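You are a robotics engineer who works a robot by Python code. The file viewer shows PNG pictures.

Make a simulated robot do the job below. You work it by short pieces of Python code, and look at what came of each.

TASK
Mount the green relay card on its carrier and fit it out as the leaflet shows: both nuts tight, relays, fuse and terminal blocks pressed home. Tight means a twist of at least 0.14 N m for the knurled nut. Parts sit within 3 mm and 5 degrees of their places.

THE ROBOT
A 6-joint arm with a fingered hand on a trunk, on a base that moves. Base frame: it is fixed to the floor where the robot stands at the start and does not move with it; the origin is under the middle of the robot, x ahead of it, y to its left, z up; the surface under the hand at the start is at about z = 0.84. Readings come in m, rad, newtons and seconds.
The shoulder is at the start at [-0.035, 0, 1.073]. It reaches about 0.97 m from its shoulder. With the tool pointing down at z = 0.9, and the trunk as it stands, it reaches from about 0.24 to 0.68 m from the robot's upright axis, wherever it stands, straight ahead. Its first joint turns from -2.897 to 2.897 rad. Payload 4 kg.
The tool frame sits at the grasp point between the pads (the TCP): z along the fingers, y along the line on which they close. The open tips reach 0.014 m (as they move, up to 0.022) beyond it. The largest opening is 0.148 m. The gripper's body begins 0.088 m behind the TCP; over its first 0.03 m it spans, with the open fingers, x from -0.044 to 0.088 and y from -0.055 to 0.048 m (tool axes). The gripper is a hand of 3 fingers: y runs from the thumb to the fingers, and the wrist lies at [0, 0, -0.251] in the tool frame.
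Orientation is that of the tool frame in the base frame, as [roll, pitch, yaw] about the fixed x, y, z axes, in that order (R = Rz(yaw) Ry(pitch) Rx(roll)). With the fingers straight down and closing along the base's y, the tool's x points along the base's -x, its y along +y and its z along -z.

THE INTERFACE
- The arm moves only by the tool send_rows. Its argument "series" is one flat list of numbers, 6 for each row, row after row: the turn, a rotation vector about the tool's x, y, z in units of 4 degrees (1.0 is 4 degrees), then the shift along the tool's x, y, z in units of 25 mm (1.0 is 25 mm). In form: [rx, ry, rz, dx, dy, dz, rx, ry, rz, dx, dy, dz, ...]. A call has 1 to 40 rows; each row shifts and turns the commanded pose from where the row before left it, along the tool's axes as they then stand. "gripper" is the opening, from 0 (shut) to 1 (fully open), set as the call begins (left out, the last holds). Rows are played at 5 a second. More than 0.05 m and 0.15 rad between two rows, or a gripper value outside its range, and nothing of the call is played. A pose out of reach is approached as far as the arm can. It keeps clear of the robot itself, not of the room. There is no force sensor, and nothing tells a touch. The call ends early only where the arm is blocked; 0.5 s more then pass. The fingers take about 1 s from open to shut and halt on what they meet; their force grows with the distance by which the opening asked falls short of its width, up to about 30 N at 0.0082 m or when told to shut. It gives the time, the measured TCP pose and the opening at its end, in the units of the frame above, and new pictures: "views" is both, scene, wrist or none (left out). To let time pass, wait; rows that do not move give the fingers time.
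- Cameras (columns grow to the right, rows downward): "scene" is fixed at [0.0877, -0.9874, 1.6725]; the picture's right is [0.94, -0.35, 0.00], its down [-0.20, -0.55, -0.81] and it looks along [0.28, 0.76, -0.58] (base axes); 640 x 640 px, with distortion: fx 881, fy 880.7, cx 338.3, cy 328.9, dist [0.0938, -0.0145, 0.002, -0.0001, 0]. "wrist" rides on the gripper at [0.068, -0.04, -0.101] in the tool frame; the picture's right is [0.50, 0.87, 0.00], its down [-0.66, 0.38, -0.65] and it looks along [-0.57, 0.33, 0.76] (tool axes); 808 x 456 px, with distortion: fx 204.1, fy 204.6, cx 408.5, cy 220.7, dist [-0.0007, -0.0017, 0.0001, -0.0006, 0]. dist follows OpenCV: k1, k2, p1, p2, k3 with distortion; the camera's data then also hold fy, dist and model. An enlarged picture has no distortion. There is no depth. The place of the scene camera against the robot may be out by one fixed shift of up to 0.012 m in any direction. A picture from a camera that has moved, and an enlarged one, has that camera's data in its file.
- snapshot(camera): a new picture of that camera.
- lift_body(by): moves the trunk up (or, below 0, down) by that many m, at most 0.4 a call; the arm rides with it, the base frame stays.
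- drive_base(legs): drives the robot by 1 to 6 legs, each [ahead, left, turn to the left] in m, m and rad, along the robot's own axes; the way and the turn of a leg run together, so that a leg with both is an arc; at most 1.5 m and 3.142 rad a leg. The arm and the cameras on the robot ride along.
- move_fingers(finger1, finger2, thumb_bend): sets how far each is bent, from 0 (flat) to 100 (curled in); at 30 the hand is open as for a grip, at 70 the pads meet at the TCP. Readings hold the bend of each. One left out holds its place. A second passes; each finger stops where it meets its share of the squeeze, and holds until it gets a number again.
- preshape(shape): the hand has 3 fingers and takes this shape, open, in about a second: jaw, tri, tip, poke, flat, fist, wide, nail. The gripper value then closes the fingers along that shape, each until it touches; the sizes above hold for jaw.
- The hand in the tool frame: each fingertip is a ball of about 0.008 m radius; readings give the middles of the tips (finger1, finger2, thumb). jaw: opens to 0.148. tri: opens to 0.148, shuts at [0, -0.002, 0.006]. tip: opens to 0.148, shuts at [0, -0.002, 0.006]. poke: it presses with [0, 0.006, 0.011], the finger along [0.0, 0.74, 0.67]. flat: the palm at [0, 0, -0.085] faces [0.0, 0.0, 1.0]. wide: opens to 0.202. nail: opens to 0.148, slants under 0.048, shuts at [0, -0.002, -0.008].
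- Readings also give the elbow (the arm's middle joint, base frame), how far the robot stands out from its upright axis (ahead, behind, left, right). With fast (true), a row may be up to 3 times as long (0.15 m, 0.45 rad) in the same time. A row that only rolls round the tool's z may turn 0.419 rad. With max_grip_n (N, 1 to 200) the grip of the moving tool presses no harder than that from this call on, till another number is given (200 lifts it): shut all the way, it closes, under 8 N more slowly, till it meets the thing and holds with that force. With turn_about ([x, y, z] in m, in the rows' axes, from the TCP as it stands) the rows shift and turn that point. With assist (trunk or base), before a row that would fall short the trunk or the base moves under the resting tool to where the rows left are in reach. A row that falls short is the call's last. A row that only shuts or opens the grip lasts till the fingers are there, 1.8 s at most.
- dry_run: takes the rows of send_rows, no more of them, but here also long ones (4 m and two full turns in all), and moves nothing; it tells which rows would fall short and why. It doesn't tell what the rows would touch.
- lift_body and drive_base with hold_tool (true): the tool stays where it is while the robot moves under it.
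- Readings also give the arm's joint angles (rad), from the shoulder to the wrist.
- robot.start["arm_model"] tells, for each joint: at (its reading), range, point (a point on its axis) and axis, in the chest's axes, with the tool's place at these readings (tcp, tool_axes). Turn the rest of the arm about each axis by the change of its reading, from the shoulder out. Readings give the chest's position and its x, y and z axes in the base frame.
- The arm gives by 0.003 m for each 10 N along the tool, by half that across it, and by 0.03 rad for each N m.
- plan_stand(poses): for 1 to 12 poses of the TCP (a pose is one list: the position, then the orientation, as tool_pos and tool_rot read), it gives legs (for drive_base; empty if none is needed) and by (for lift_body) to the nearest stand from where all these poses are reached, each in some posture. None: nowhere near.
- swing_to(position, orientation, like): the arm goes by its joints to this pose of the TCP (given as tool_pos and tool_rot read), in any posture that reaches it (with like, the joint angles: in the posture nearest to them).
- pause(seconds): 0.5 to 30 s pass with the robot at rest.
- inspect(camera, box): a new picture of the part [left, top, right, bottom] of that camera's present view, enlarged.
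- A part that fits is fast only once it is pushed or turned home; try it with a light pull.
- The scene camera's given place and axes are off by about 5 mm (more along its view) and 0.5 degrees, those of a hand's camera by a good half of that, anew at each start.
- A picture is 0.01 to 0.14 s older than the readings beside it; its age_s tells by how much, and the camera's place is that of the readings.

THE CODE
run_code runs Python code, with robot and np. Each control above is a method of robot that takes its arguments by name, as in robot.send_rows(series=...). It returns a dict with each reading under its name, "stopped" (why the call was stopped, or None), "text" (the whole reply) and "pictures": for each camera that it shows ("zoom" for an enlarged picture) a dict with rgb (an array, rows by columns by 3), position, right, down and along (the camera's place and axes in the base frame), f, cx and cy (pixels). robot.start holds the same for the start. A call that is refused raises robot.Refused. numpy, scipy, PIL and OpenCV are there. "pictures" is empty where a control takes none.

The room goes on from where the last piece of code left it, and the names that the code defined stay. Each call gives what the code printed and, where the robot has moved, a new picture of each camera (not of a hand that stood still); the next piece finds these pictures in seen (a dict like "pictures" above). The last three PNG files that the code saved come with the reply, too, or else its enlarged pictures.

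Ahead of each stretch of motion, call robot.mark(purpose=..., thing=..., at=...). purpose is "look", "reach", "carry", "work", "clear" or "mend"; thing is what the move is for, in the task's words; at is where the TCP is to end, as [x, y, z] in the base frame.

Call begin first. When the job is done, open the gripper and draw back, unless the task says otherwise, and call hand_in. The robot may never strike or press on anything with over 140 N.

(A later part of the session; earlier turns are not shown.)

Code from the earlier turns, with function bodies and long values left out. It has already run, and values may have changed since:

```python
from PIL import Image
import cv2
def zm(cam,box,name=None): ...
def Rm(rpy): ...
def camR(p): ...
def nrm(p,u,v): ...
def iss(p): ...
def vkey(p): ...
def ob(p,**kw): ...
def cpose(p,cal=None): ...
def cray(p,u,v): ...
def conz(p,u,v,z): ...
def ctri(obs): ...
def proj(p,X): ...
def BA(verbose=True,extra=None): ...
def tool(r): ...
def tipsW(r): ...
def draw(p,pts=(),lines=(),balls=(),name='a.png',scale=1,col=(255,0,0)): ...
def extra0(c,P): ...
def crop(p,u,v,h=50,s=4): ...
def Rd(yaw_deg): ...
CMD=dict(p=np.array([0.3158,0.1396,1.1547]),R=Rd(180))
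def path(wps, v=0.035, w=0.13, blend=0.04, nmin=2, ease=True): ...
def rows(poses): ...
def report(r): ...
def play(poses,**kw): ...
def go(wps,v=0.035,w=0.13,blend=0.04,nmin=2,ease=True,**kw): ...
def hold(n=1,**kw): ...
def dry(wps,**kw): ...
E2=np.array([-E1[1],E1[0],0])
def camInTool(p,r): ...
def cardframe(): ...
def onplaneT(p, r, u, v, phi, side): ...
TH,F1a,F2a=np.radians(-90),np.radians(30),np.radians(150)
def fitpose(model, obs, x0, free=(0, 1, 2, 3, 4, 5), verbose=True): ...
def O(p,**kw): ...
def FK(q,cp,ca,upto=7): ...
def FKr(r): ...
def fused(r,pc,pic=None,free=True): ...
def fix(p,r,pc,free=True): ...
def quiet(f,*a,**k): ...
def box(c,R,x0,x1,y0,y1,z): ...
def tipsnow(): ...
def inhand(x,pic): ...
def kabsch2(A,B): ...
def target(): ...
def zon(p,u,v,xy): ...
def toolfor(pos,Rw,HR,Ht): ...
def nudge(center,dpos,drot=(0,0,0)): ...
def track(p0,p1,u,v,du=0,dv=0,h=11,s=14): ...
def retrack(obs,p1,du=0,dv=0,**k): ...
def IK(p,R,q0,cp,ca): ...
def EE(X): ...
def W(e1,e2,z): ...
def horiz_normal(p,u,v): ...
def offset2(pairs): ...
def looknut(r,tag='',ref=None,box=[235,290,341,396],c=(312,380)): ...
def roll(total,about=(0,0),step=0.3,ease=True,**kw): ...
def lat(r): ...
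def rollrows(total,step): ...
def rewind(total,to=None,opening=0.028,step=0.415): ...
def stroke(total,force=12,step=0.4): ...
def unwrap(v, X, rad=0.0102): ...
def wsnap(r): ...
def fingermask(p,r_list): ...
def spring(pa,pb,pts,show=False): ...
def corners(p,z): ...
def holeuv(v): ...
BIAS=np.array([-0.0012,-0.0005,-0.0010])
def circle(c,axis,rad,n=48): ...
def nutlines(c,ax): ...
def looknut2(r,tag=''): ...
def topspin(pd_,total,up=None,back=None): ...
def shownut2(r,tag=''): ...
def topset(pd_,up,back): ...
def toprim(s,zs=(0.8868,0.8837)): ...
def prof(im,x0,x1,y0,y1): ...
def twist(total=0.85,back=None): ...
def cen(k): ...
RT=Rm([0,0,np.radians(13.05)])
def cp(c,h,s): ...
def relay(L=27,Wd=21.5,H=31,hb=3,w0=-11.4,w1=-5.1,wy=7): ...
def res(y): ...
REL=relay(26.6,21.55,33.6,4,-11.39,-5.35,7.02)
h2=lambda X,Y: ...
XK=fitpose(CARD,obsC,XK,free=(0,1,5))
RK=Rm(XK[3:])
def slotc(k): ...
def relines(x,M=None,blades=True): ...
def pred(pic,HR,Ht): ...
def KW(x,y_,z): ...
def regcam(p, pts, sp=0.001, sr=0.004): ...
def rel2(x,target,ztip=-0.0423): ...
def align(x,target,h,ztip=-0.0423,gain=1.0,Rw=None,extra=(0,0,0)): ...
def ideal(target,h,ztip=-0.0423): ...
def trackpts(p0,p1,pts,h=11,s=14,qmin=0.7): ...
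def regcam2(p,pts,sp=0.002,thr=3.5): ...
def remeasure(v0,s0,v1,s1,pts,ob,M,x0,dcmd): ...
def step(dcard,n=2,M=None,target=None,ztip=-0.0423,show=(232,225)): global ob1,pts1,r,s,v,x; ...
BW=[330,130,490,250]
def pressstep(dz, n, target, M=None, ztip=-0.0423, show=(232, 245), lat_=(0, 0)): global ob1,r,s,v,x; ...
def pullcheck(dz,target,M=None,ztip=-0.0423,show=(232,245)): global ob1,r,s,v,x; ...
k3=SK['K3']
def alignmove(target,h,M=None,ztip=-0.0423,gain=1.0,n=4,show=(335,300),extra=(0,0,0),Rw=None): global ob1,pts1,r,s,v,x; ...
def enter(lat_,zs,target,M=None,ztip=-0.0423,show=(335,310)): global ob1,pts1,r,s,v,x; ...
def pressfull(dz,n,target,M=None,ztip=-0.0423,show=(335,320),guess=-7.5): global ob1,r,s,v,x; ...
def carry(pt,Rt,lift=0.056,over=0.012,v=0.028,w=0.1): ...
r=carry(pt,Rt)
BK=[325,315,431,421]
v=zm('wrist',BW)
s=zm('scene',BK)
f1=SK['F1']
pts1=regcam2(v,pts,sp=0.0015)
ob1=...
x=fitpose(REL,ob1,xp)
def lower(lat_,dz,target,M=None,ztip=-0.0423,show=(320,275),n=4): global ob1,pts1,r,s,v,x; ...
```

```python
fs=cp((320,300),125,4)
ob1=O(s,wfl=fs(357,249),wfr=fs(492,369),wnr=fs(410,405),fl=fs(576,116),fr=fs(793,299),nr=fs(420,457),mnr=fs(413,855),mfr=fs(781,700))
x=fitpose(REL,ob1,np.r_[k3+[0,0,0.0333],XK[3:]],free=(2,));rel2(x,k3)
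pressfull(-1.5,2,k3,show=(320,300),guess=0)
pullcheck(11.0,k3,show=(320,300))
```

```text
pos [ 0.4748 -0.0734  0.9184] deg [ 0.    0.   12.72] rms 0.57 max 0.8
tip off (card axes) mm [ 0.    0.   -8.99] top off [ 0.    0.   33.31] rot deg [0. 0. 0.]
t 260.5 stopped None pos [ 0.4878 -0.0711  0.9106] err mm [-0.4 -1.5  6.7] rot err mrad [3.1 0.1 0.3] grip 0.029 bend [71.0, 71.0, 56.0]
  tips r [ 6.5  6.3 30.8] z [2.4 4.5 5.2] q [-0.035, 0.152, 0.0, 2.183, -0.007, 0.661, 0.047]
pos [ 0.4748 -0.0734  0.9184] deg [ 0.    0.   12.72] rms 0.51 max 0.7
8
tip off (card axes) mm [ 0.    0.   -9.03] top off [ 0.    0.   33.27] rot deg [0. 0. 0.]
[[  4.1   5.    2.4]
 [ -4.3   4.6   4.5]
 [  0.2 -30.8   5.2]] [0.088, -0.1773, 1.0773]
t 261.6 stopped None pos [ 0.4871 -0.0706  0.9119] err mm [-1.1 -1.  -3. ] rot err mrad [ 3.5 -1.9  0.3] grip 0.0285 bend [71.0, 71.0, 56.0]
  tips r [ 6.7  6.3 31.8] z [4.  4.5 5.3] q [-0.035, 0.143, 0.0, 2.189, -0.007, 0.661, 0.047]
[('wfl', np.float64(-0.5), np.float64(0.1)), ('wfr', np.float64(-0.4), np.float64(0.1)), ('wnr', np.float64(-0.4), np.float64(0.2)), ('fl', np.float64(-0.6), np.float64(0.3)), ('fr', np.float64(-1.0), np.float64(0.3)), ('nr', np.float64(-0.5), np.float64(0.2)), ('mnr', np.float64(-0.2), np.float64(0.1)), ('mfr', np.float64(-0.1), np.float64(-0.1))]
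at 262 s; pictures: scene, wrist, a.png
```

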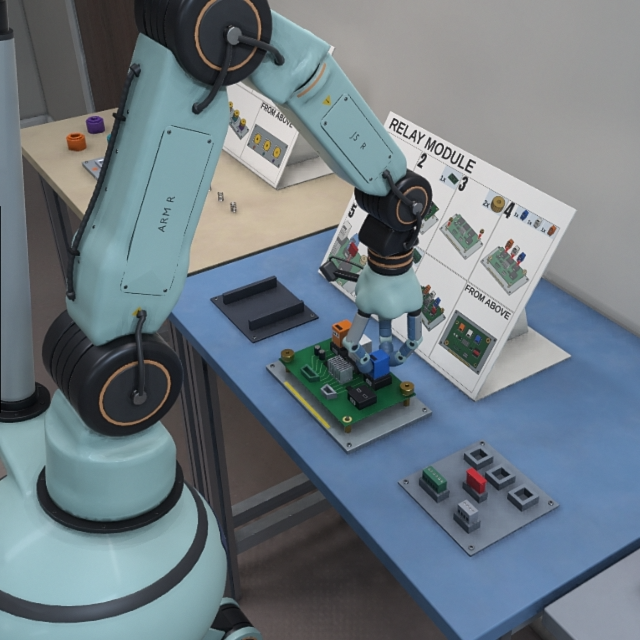

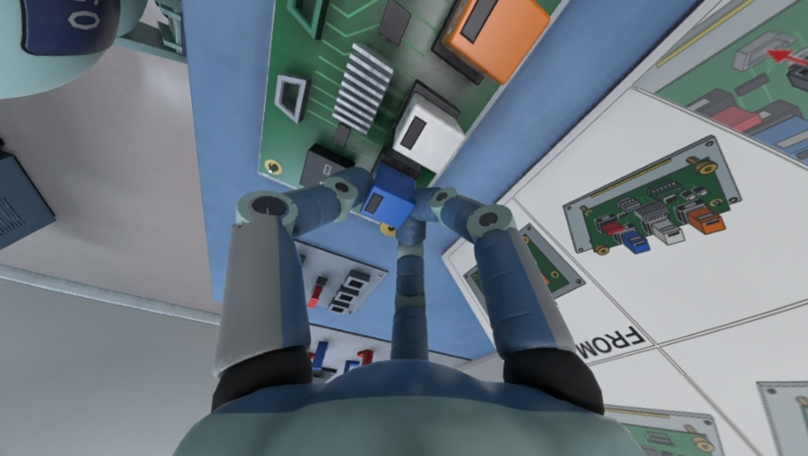

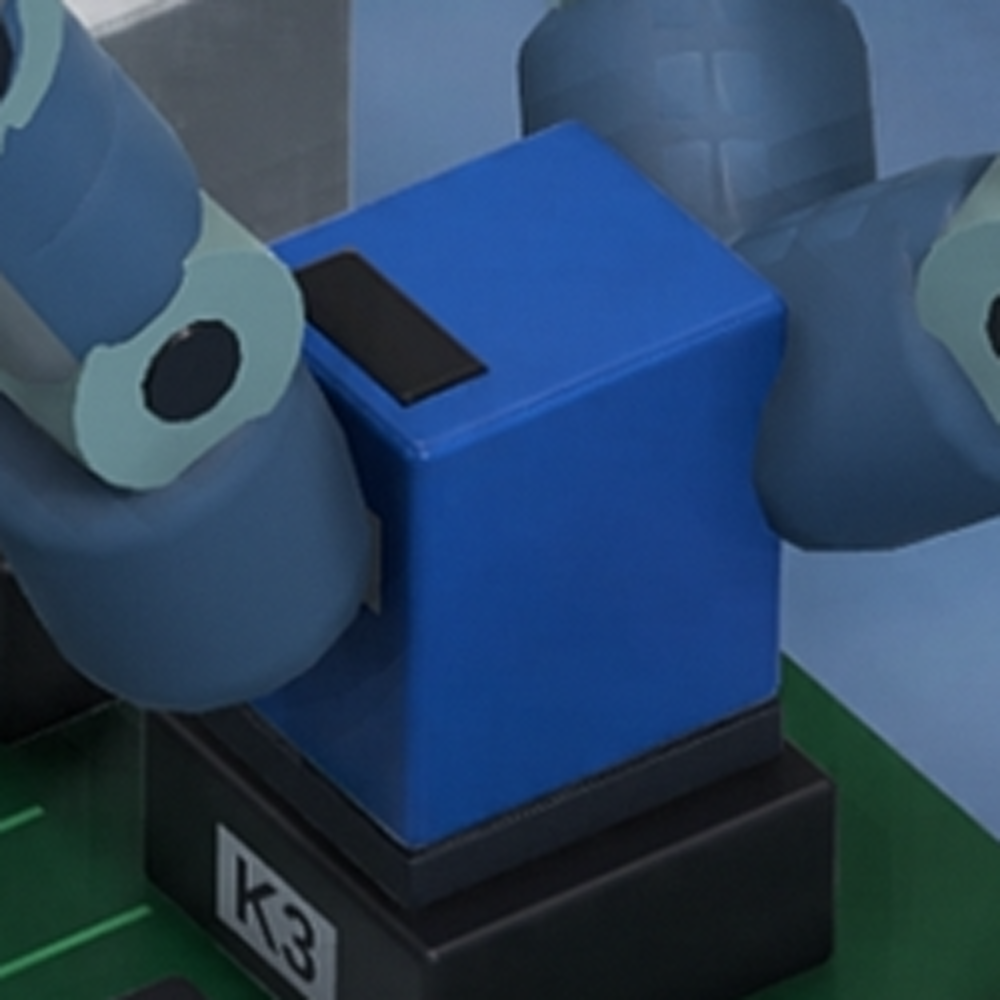

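```python
pullcheck(2.0,k3,show=(320,300))
st=zm('scene',[430,440,520,530]);Image.fromarray(cv2.resize(st['rgb'],None,fx=2,fy=2,interpolation=cv2.INTER_CUBIC)).save('b.png')
```

```text
t 262.5 stopped None pos [ 0.487  -0.0708  0.9128] err mm [-1.2 -1.2 -4.1] rot err mrad [ 3.  -4.   1.3] grip 0.0285 bend [71.0, 71.0, 56.0]
  tips r [ 5.8  6.3 31.8] z [3.5 4.5 5.3] q [-0.035, 0.141, 0.0, 2.19, -0.007, 0.661, 0.047]
[('wfl', np.float64(-0.3), np.float64(-0.0)), ('wfr', np.float64(-0.4), np.float64(0.0)), ('wnr', np.float64(-0.4), np.float64(0.1)), ('fl', np.float64(-0.9), np.float64(0.1)), ('fr', np.float64(-0.2), np.float64(-0.1)), ('nr', np.float64(-0.5), np.float64(-0.0)), ('mnr', np.float64(-0.1), np.float64(-0.0)), ('mfr', np.float64(-0.1), np.float64(-0.2))]
at 262 s; pictures: scene, wrist, a.png, b.png
```

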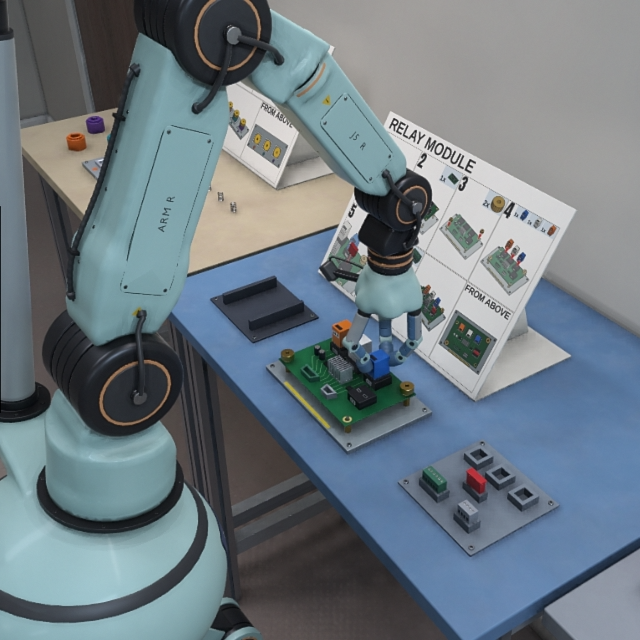

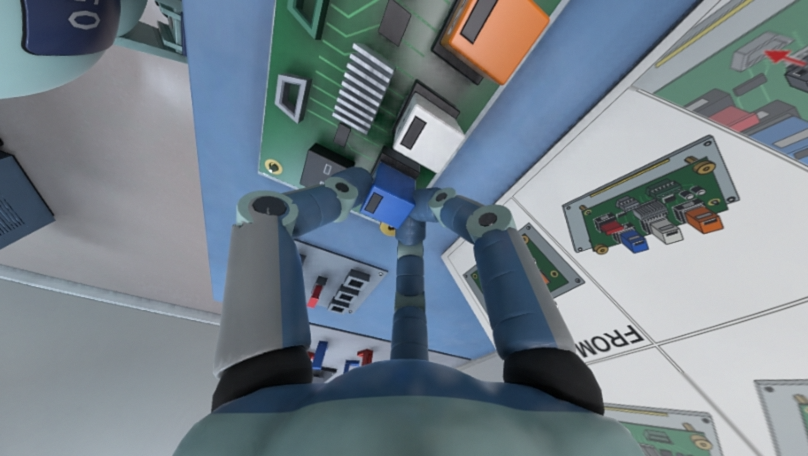

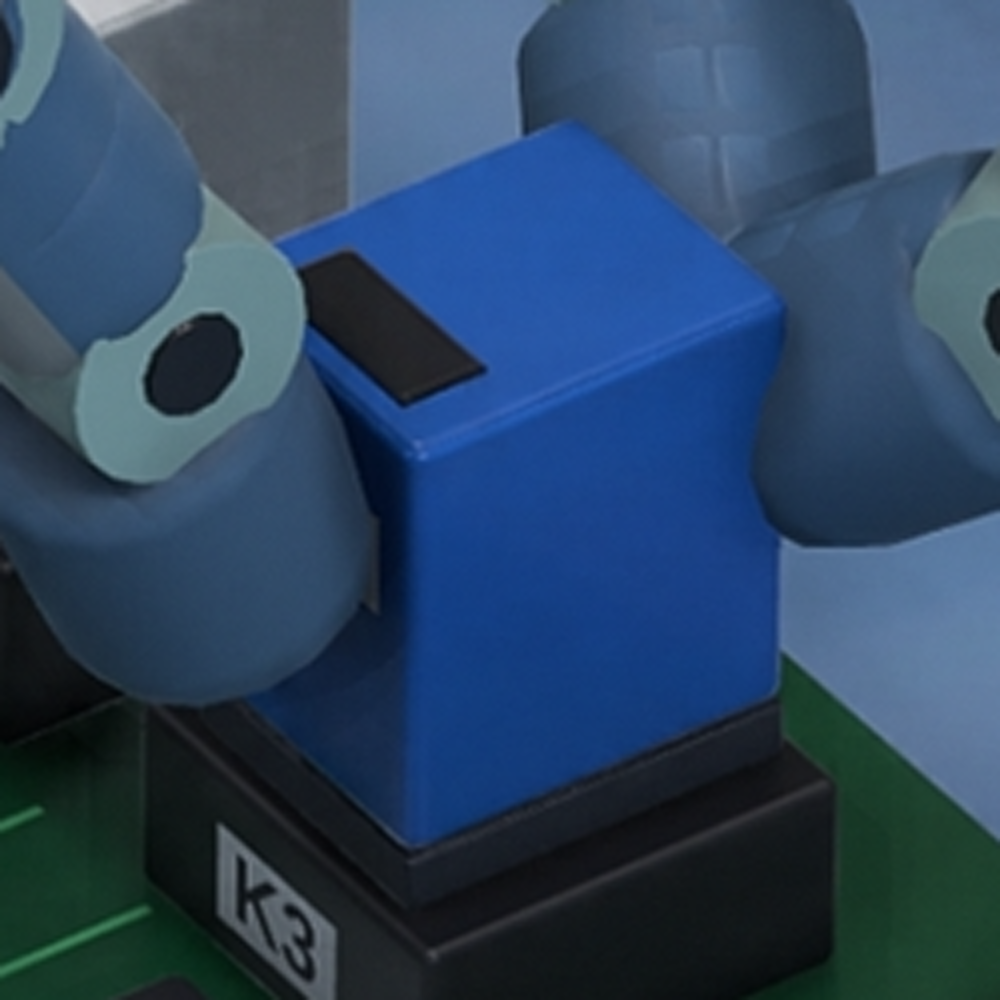

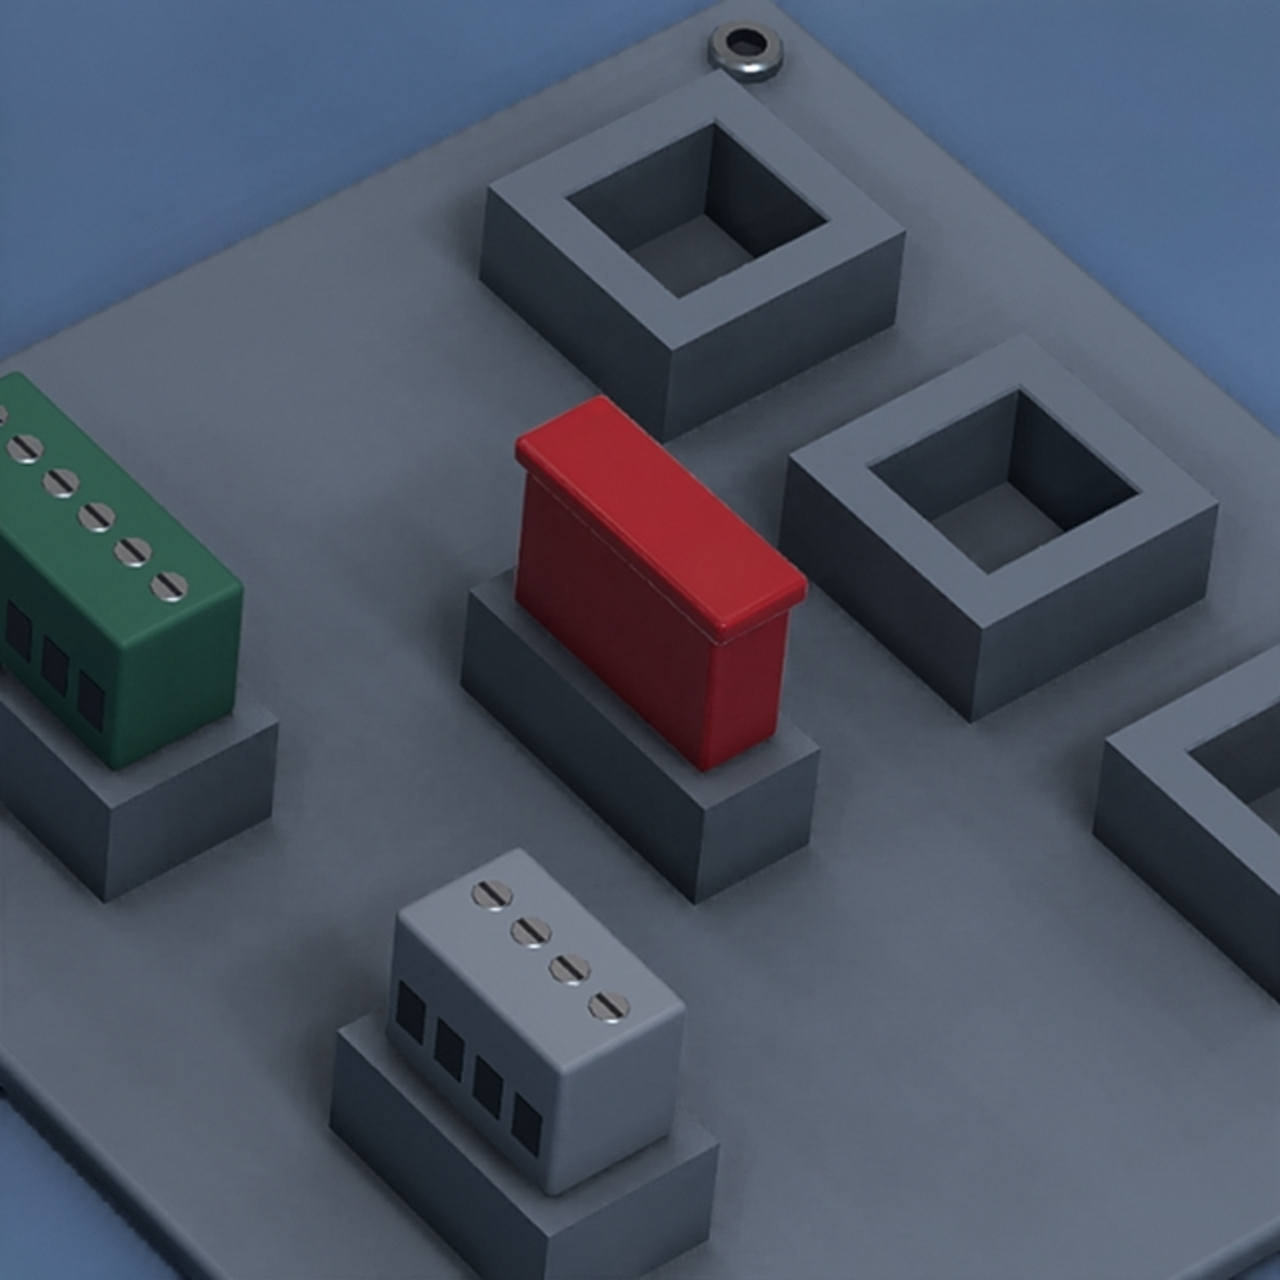

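```python
sf=zm('scene',[335,290,441,396]);Rt_,ot=tool(r)
L=[];P=[]
dirf=Rt_@np.array([np.cos(F2a),np.sin(F2a),0])
for rr in range(0,70,10): L.append([ot+dirf*rr/1000+[0,0,z/1000] for z in(-20,70)])
for z in range(-20,80,10): L.append([ot+dirf*rr/1000+[0,0,z/1000] for rr in(0,60)])
draw(sf,lines=L,name='a.png',scale=2)
print(np.degrees([F1a,F2a,TH]))
for k,uv in dict(nl=(513,441),fl=(602,393),fr=(809,580),nr=(721,630)).items(): print(k,EE(conz(st,*h2(*uv),0.8767))*1000)
cf=np.mean([conz(st,*h2(*uv),0.8767) for uv in[(513,441),(602,393),(809,580),(721,630)]],0);print(cf,cen('f'))
for k,uv in dict(bnl=(515,597),bnr=(703,773),bfr=(777,733)).items(): print(k,(RT.T@(conz(st,*h2(*uv),0.8572)-cf)*1000).round(2))
print('cap lower edge',zon(st,*h2(721,648),conz(st,*h2(721,630),0.8767)))
for k,uv in dict(nl=(469,591),nr=(706,809),fr=(820,748)).items(): print('nest',k,(RT.T@(conz(st,*h2(*uv),0.8572)-cf)*1000).round(2))
```

```text
[ 30. 150. -90.]
nl [ 431.5 -389.9  876.7]
fl [ 441.8 -389.7  876.7]
fr [ 441.8 -417.4  876.7]
nr [ 431.5 -417.7  876.7]
[ 0.5165 -0.2946  0.8767] [ 0.5166 -0.2942  0.8768]
bnl [ -3.75  13.01 -19.5 ]
bnr [ -3.92 -12.6  -19.5 ]
bfr [  4.61 -12.58 -19.5 ]
cap lower edge 0.8745390127516952
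nest nl [ -6.66  15.86 -19.5 ]
nest nr [ -6.51 -16.02 -19.5 ]
nest fr [  6.54 -16.05 -19.5 ]
at 262 s; pictures: a.png
```

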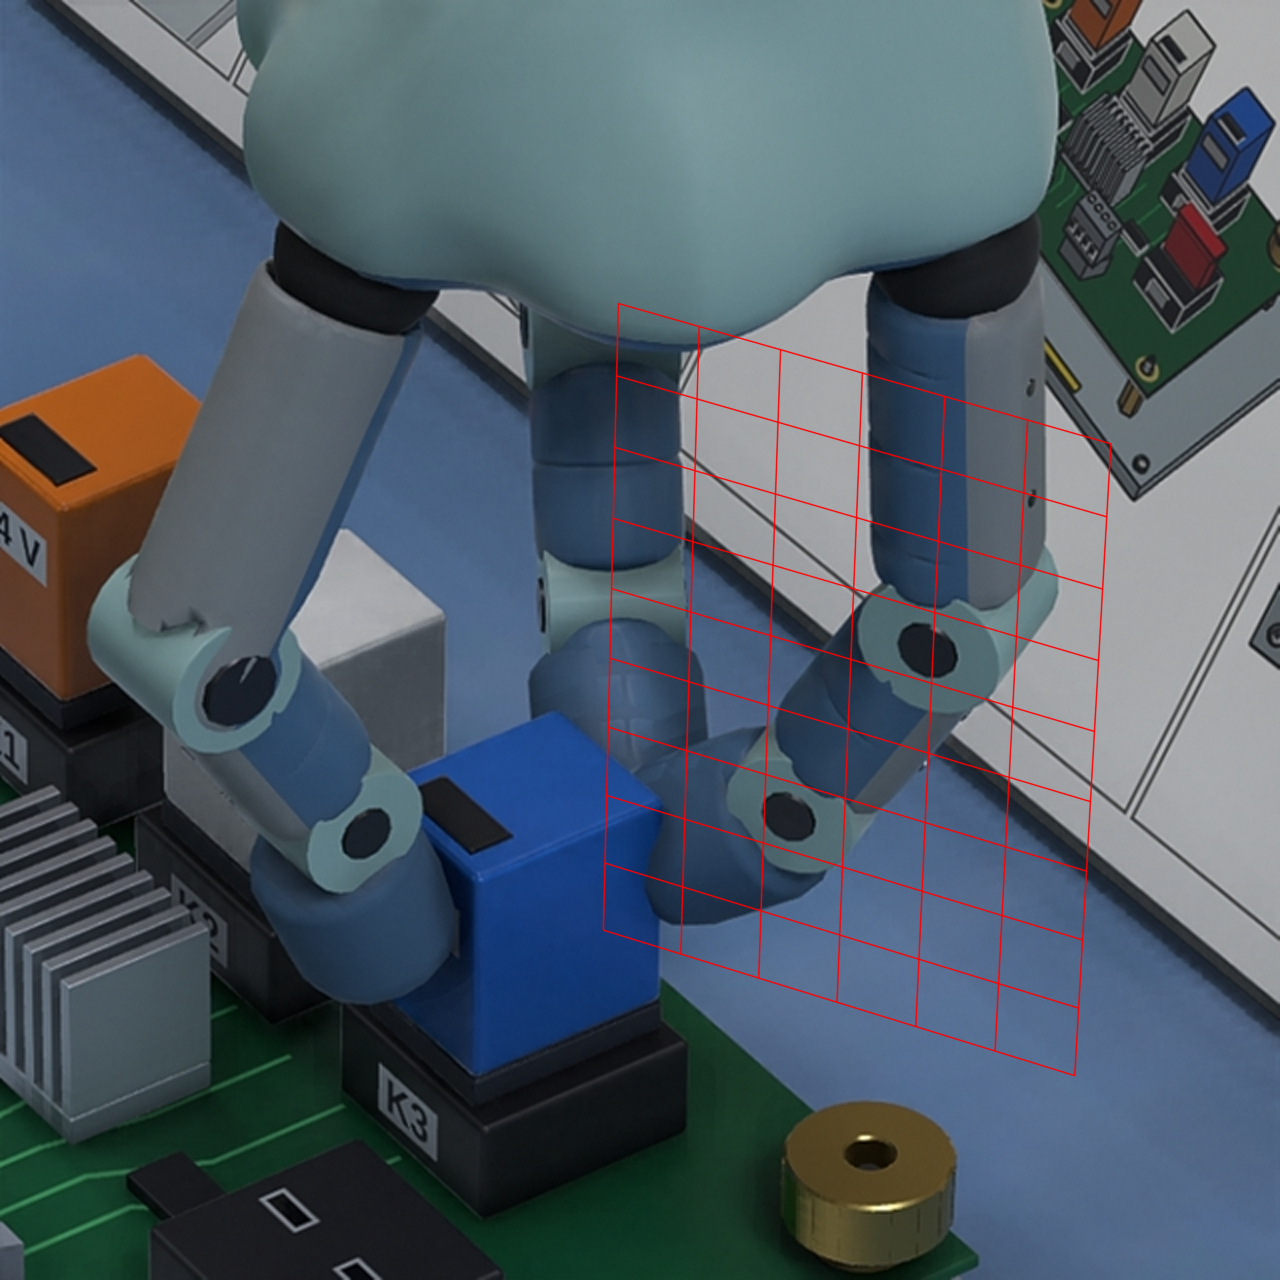

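```python
cf=np.array([0.51655,-0.2944,0.8767])
RF=Rd(13.05)
pgf=cf-0.0128*E2+[0,0,-0.0075+0.0055]
robot.mark(purpose='clear',thing='blue relay',at=list(CMD['p']+[0,0,0.03]))
r=robot.move_fingers(finger1=65,finger2=65,thumb_bend=52);report(r);print(np.array(r['fingertips'])*1000)
```

```text
t 263.5 stopped None pos [ 0.4869 -0.0705  0.9147] err mm [-1.3 -0.9 -2.2] rot err mrad [ 1.5 -2.3 -0.7] grip 0.0379 bend [65.0, 65.0, 52.0]
  tips r [17.4 17.5 42.7] z [6.1 5.5 6.5] q [-0.035, 0.138, 0.0, 2.187, -0.007, 0.67, 0.047]
[[ 14.9   9.    6.1]
 [-14.7   9.5   5.5]
 [  0.1 -42.7   6.5]]
at 264 s; pictures: scene, wrist
```

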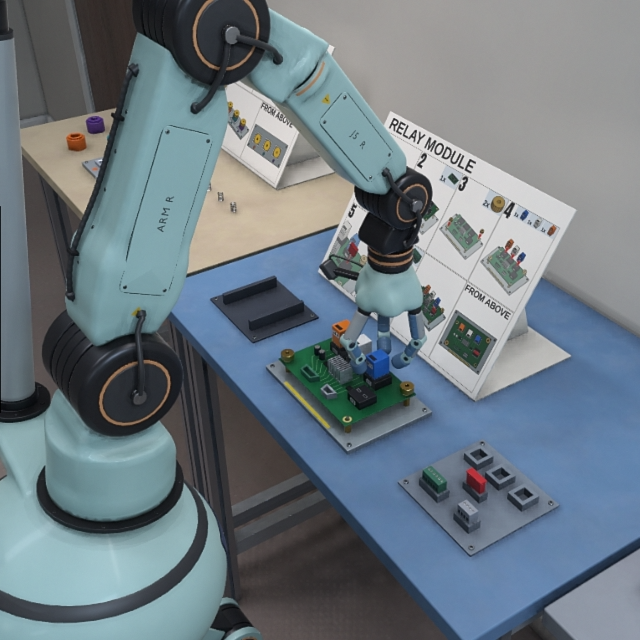

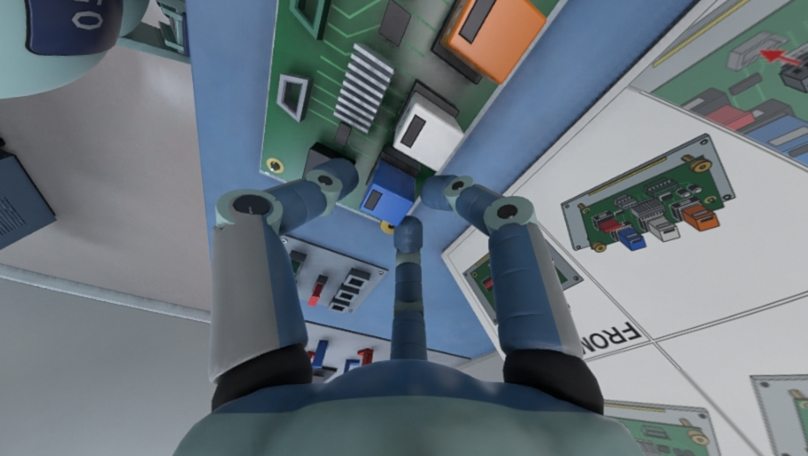

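```python
robot.mark(purpose='reach',thing='red fuse',at=list(pgf))
p0=CMD['p'].copy();R0=CMD['R'].copy()
B2=np.array([-0.0010,-0.0012,-0.0020])
tgt=pgf-B2
wps=[(p0+[0.001,0,0.026],R0),(p0+[0.003,-0.03,0.034],Rd(92)),(tgt+[0,0,0.05]+0.008*E2,Rd(16)),(tgt+[0,0,0.023],RF)]
ps=path(wps,v=0.033,w=0.14,ease=True,blend=0.02)
ps+=[(tgt+[0,0,z],RF) for z in (0.015,0.007,0.002,0)]
r=play(ps)
BT=[425,420,531,526]
def fuse():
    M={}
    for k,(a,b) in dict(nl=(-1,1),nr=(-1,-1),fr=(1,-1),fl=(1,1)).items():
        M[k]=np.array([a*5.15,b*13.9,0]);M['m'+k]=np.array([a*5.15,b*13.9,-2.3]);M['b'+k]=np.array([a*4.25,b*12.8,-19.5])
    return {k:v_/1000 for k,v_ in M.items()}
FUS=fuse()
def boxl(x,M):
    R=Rm(x[3:]);f=lambda ks:[x[:3]+R@M[k] for k in ks]
    return [f(['nl','nr','fr','fl','nl']),f(['bnl','bnr','bfr','bfl','bnl'])]
xf=np.r_[cf,0,0,np.radians(13.05)]
v=zm('wrist',BW);fix(v,r,CMD['p']);s=zm('scene',BT)
draw(v,lines=boxl(xf,FUS),name='a.png',scale=2);draw(s,lines=boxl(xf,FUS),balls=[(t,0.008) for t in tipsW(r)],name='b.png')
print(EE(tool(r)[1]-pgf)*1000,np.array(r['fingertips'])*1000)
```

```text
t 267.6 stopped None pos [ 0.5194 -0.3052  0.8743] err mm [-1.   0.5 -2.4] rot err mrad [ 1.8 -0.6 -1.8] grip 0.0375 bend [65.0, 65.0, 52.0]
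  tips r [17.4 17.5 41.6] z [6.1 5.5 5.8] q [0.574, 0.318, 0.0, 2.091, 0.168, 0.597, 0.871]
[ 0.3  1.6 -0.4] [[ 14.9   9.    6.1]
 [-14.7   9.5   5.5]
 [  0.  -41.6   5.8]]
at 268 s; pictures: scene, wrist, a.png, b.png
```

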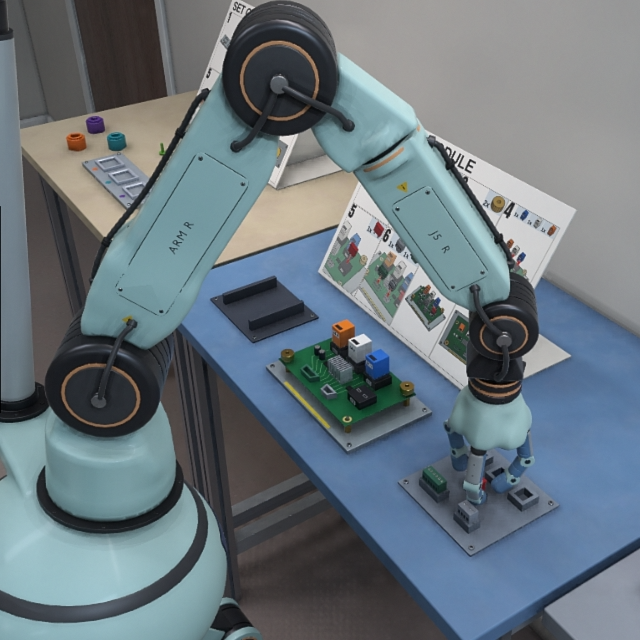

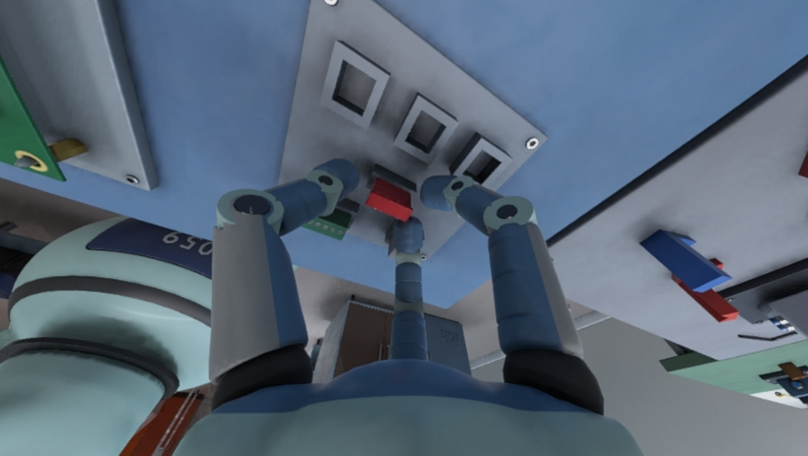

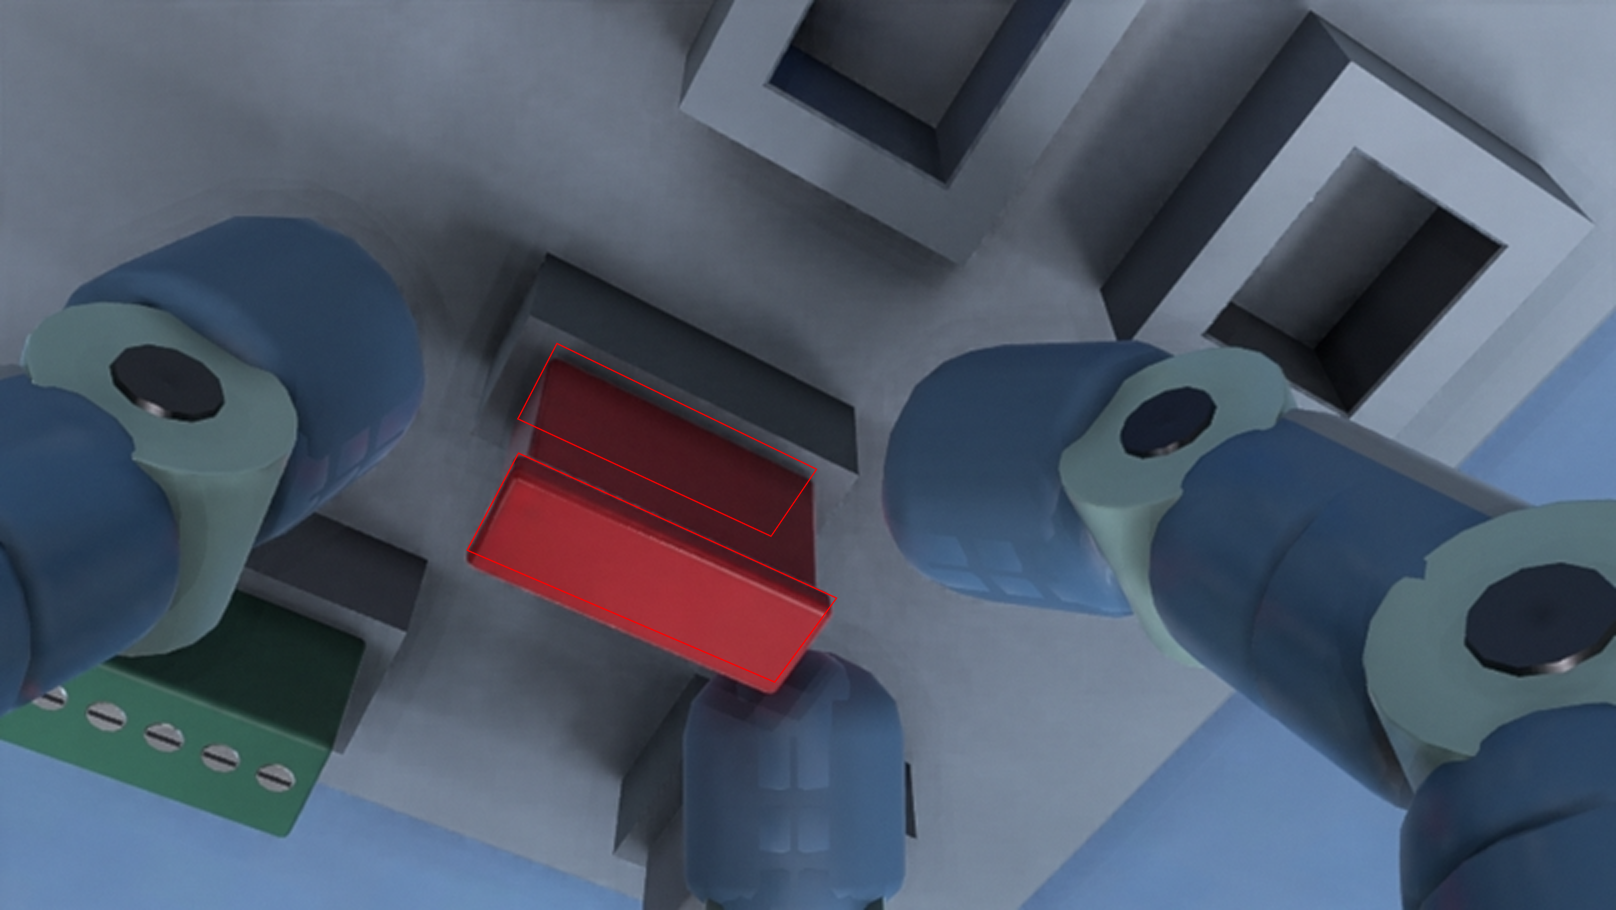

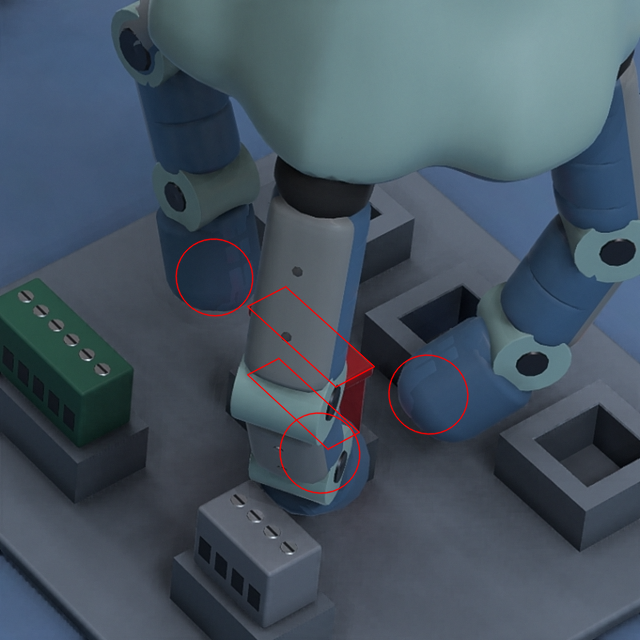

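```python
vpre=v
r=robot.move_fingers(finger1=73,finger2=73,thumb_bend=64);report(r);print(np.array(r['fingertips'])*1000)
r=hold(3);print(np.array(r['fingertips'])*1000)
v=zm('wrist',BW);fix(v,r,CMD['p'],free=False);s=zm('scene',BT)
draw(v,lines=boxl(xf,FUS),name='a.png',scale=2);draw(s,lines=boxl(xf,FUS),name='b.png')
```

```text
t 268.7 stopped None pos [ 0.5184 -0.3047  0.8757] err mm [-2.  1. -1.] rot err mrad [ 7.6  0.7 -3.8] grip 0.0204 bend [68.0, 68.0, 64.0]
  tips r [11.  11.5 25.8] z [6.9 6.3 9.3] q [0.574, 0.316, 0.0, 2.091, 0.175, 0.606, 0.864]
[[  7.5   8.    6.9]
 [ -7.9   8.4   6.3]
 [ -0.1 -25.8   9.3]]
t 269.4 stopped None pos [ 0.5184 -0.3046  0.8756] err mm [-2.   1.1 -1.1] rot err mrad [ 7.6  0.7 -3.8] grip 0.0204 bend [68.0, 68.0, 64.0]
  tips r [11.  11.5 25.8] z [6.9 6.3 9.3] q [0.574, 0.316, 0.0, 2.091, 0.176, 0.606, 0.864]
[[  7.5   8.    6.9]
 [ -7.9   8.4   6.3]
 [ -0.1 -25.8   9.3]]
at 269 s; pictures: scene, wrist, a.png, b.png
```

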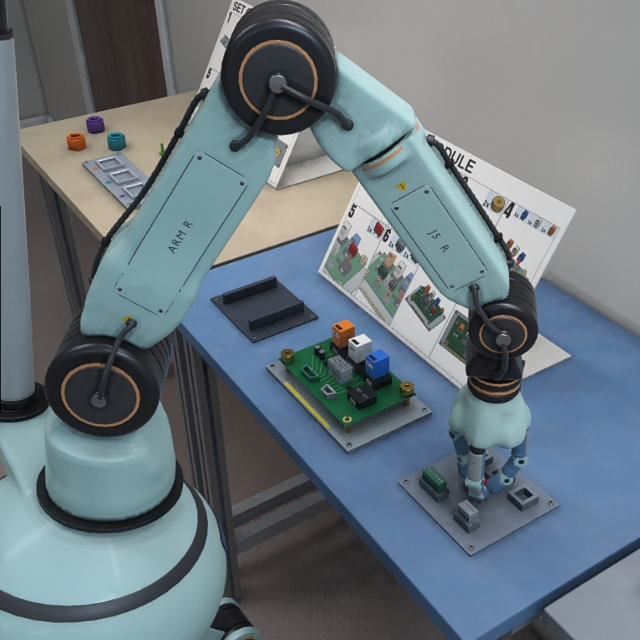

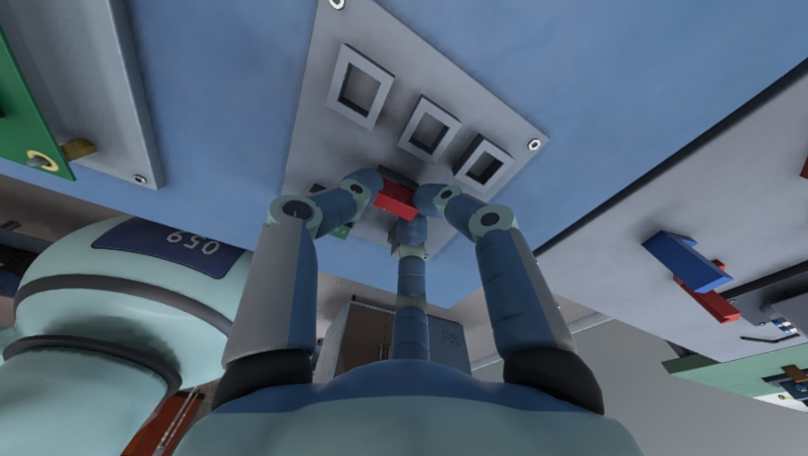

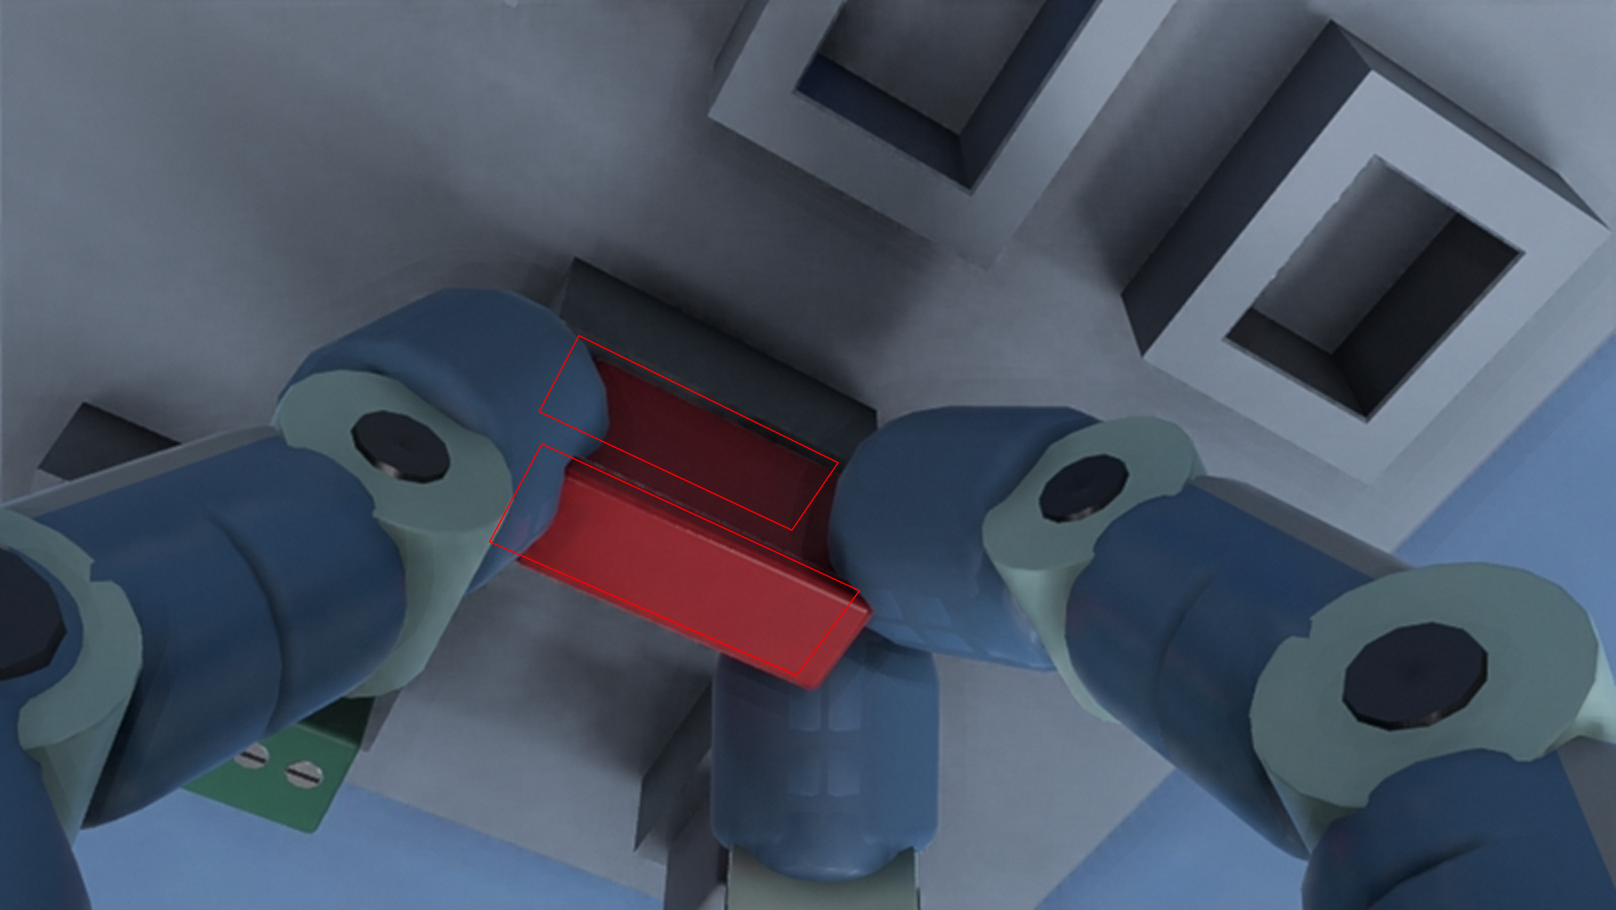

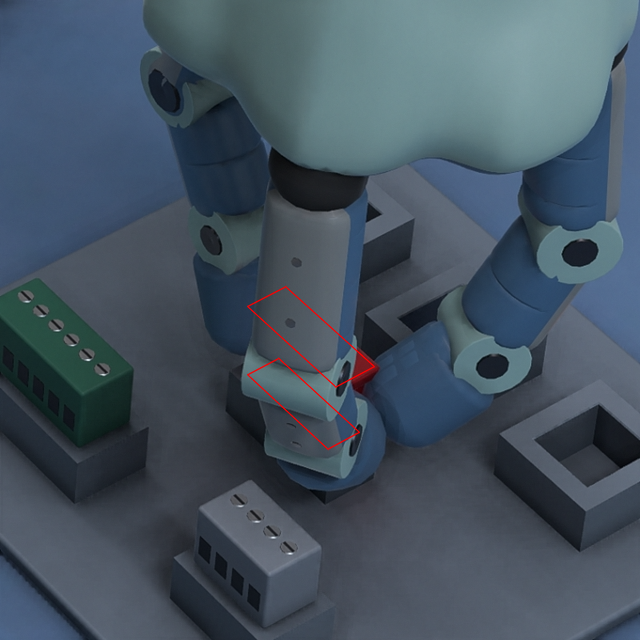

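```python
robot.mark(purpose='carry',thing='red fuse',at=list(f1-0.0105*E2+[0,0,0.0175]))
p0=CMD['p'].copy();vgr=v
r=play([(p0+[0,0,z],RF) for z in (0.003,0.009,0.018,0.028,0.035)]);print(np.array(r['fingertips'])*1000)
v=zm('wrist',BW);fix(v,r,CMD['p'],free=True);s=zm('scene',BT)
Image.fromarray(v['rgb']).resize((1616,912),Image.BICUBIC).save('a.png');Image.fromarray(crop(s,340,310,160,3)).save('b.png')
```

```text
t 270.8 stopped None pos [ 0.5201 -0.3058  0.9098] err mm [-0.3 -0.1 -1.9] rot err mrad [ 2.  -1.6 -2.8] grip 0.02 bend [68.0, 67.0, 64.0]
  tips r [13.2 11.3 25.7] z [7.4 7.6 8.8] q [0.583, 0.246, 0.0, 2.072, 0.15, 0.688, 0.885]
[[  8.8   9.8   7.4]
 [ -7.2   8.7   7.6]
 [ -0.5 -25.7   8.8]]
at 271 s; pictures: scene, wrist, a.png, b.png
```

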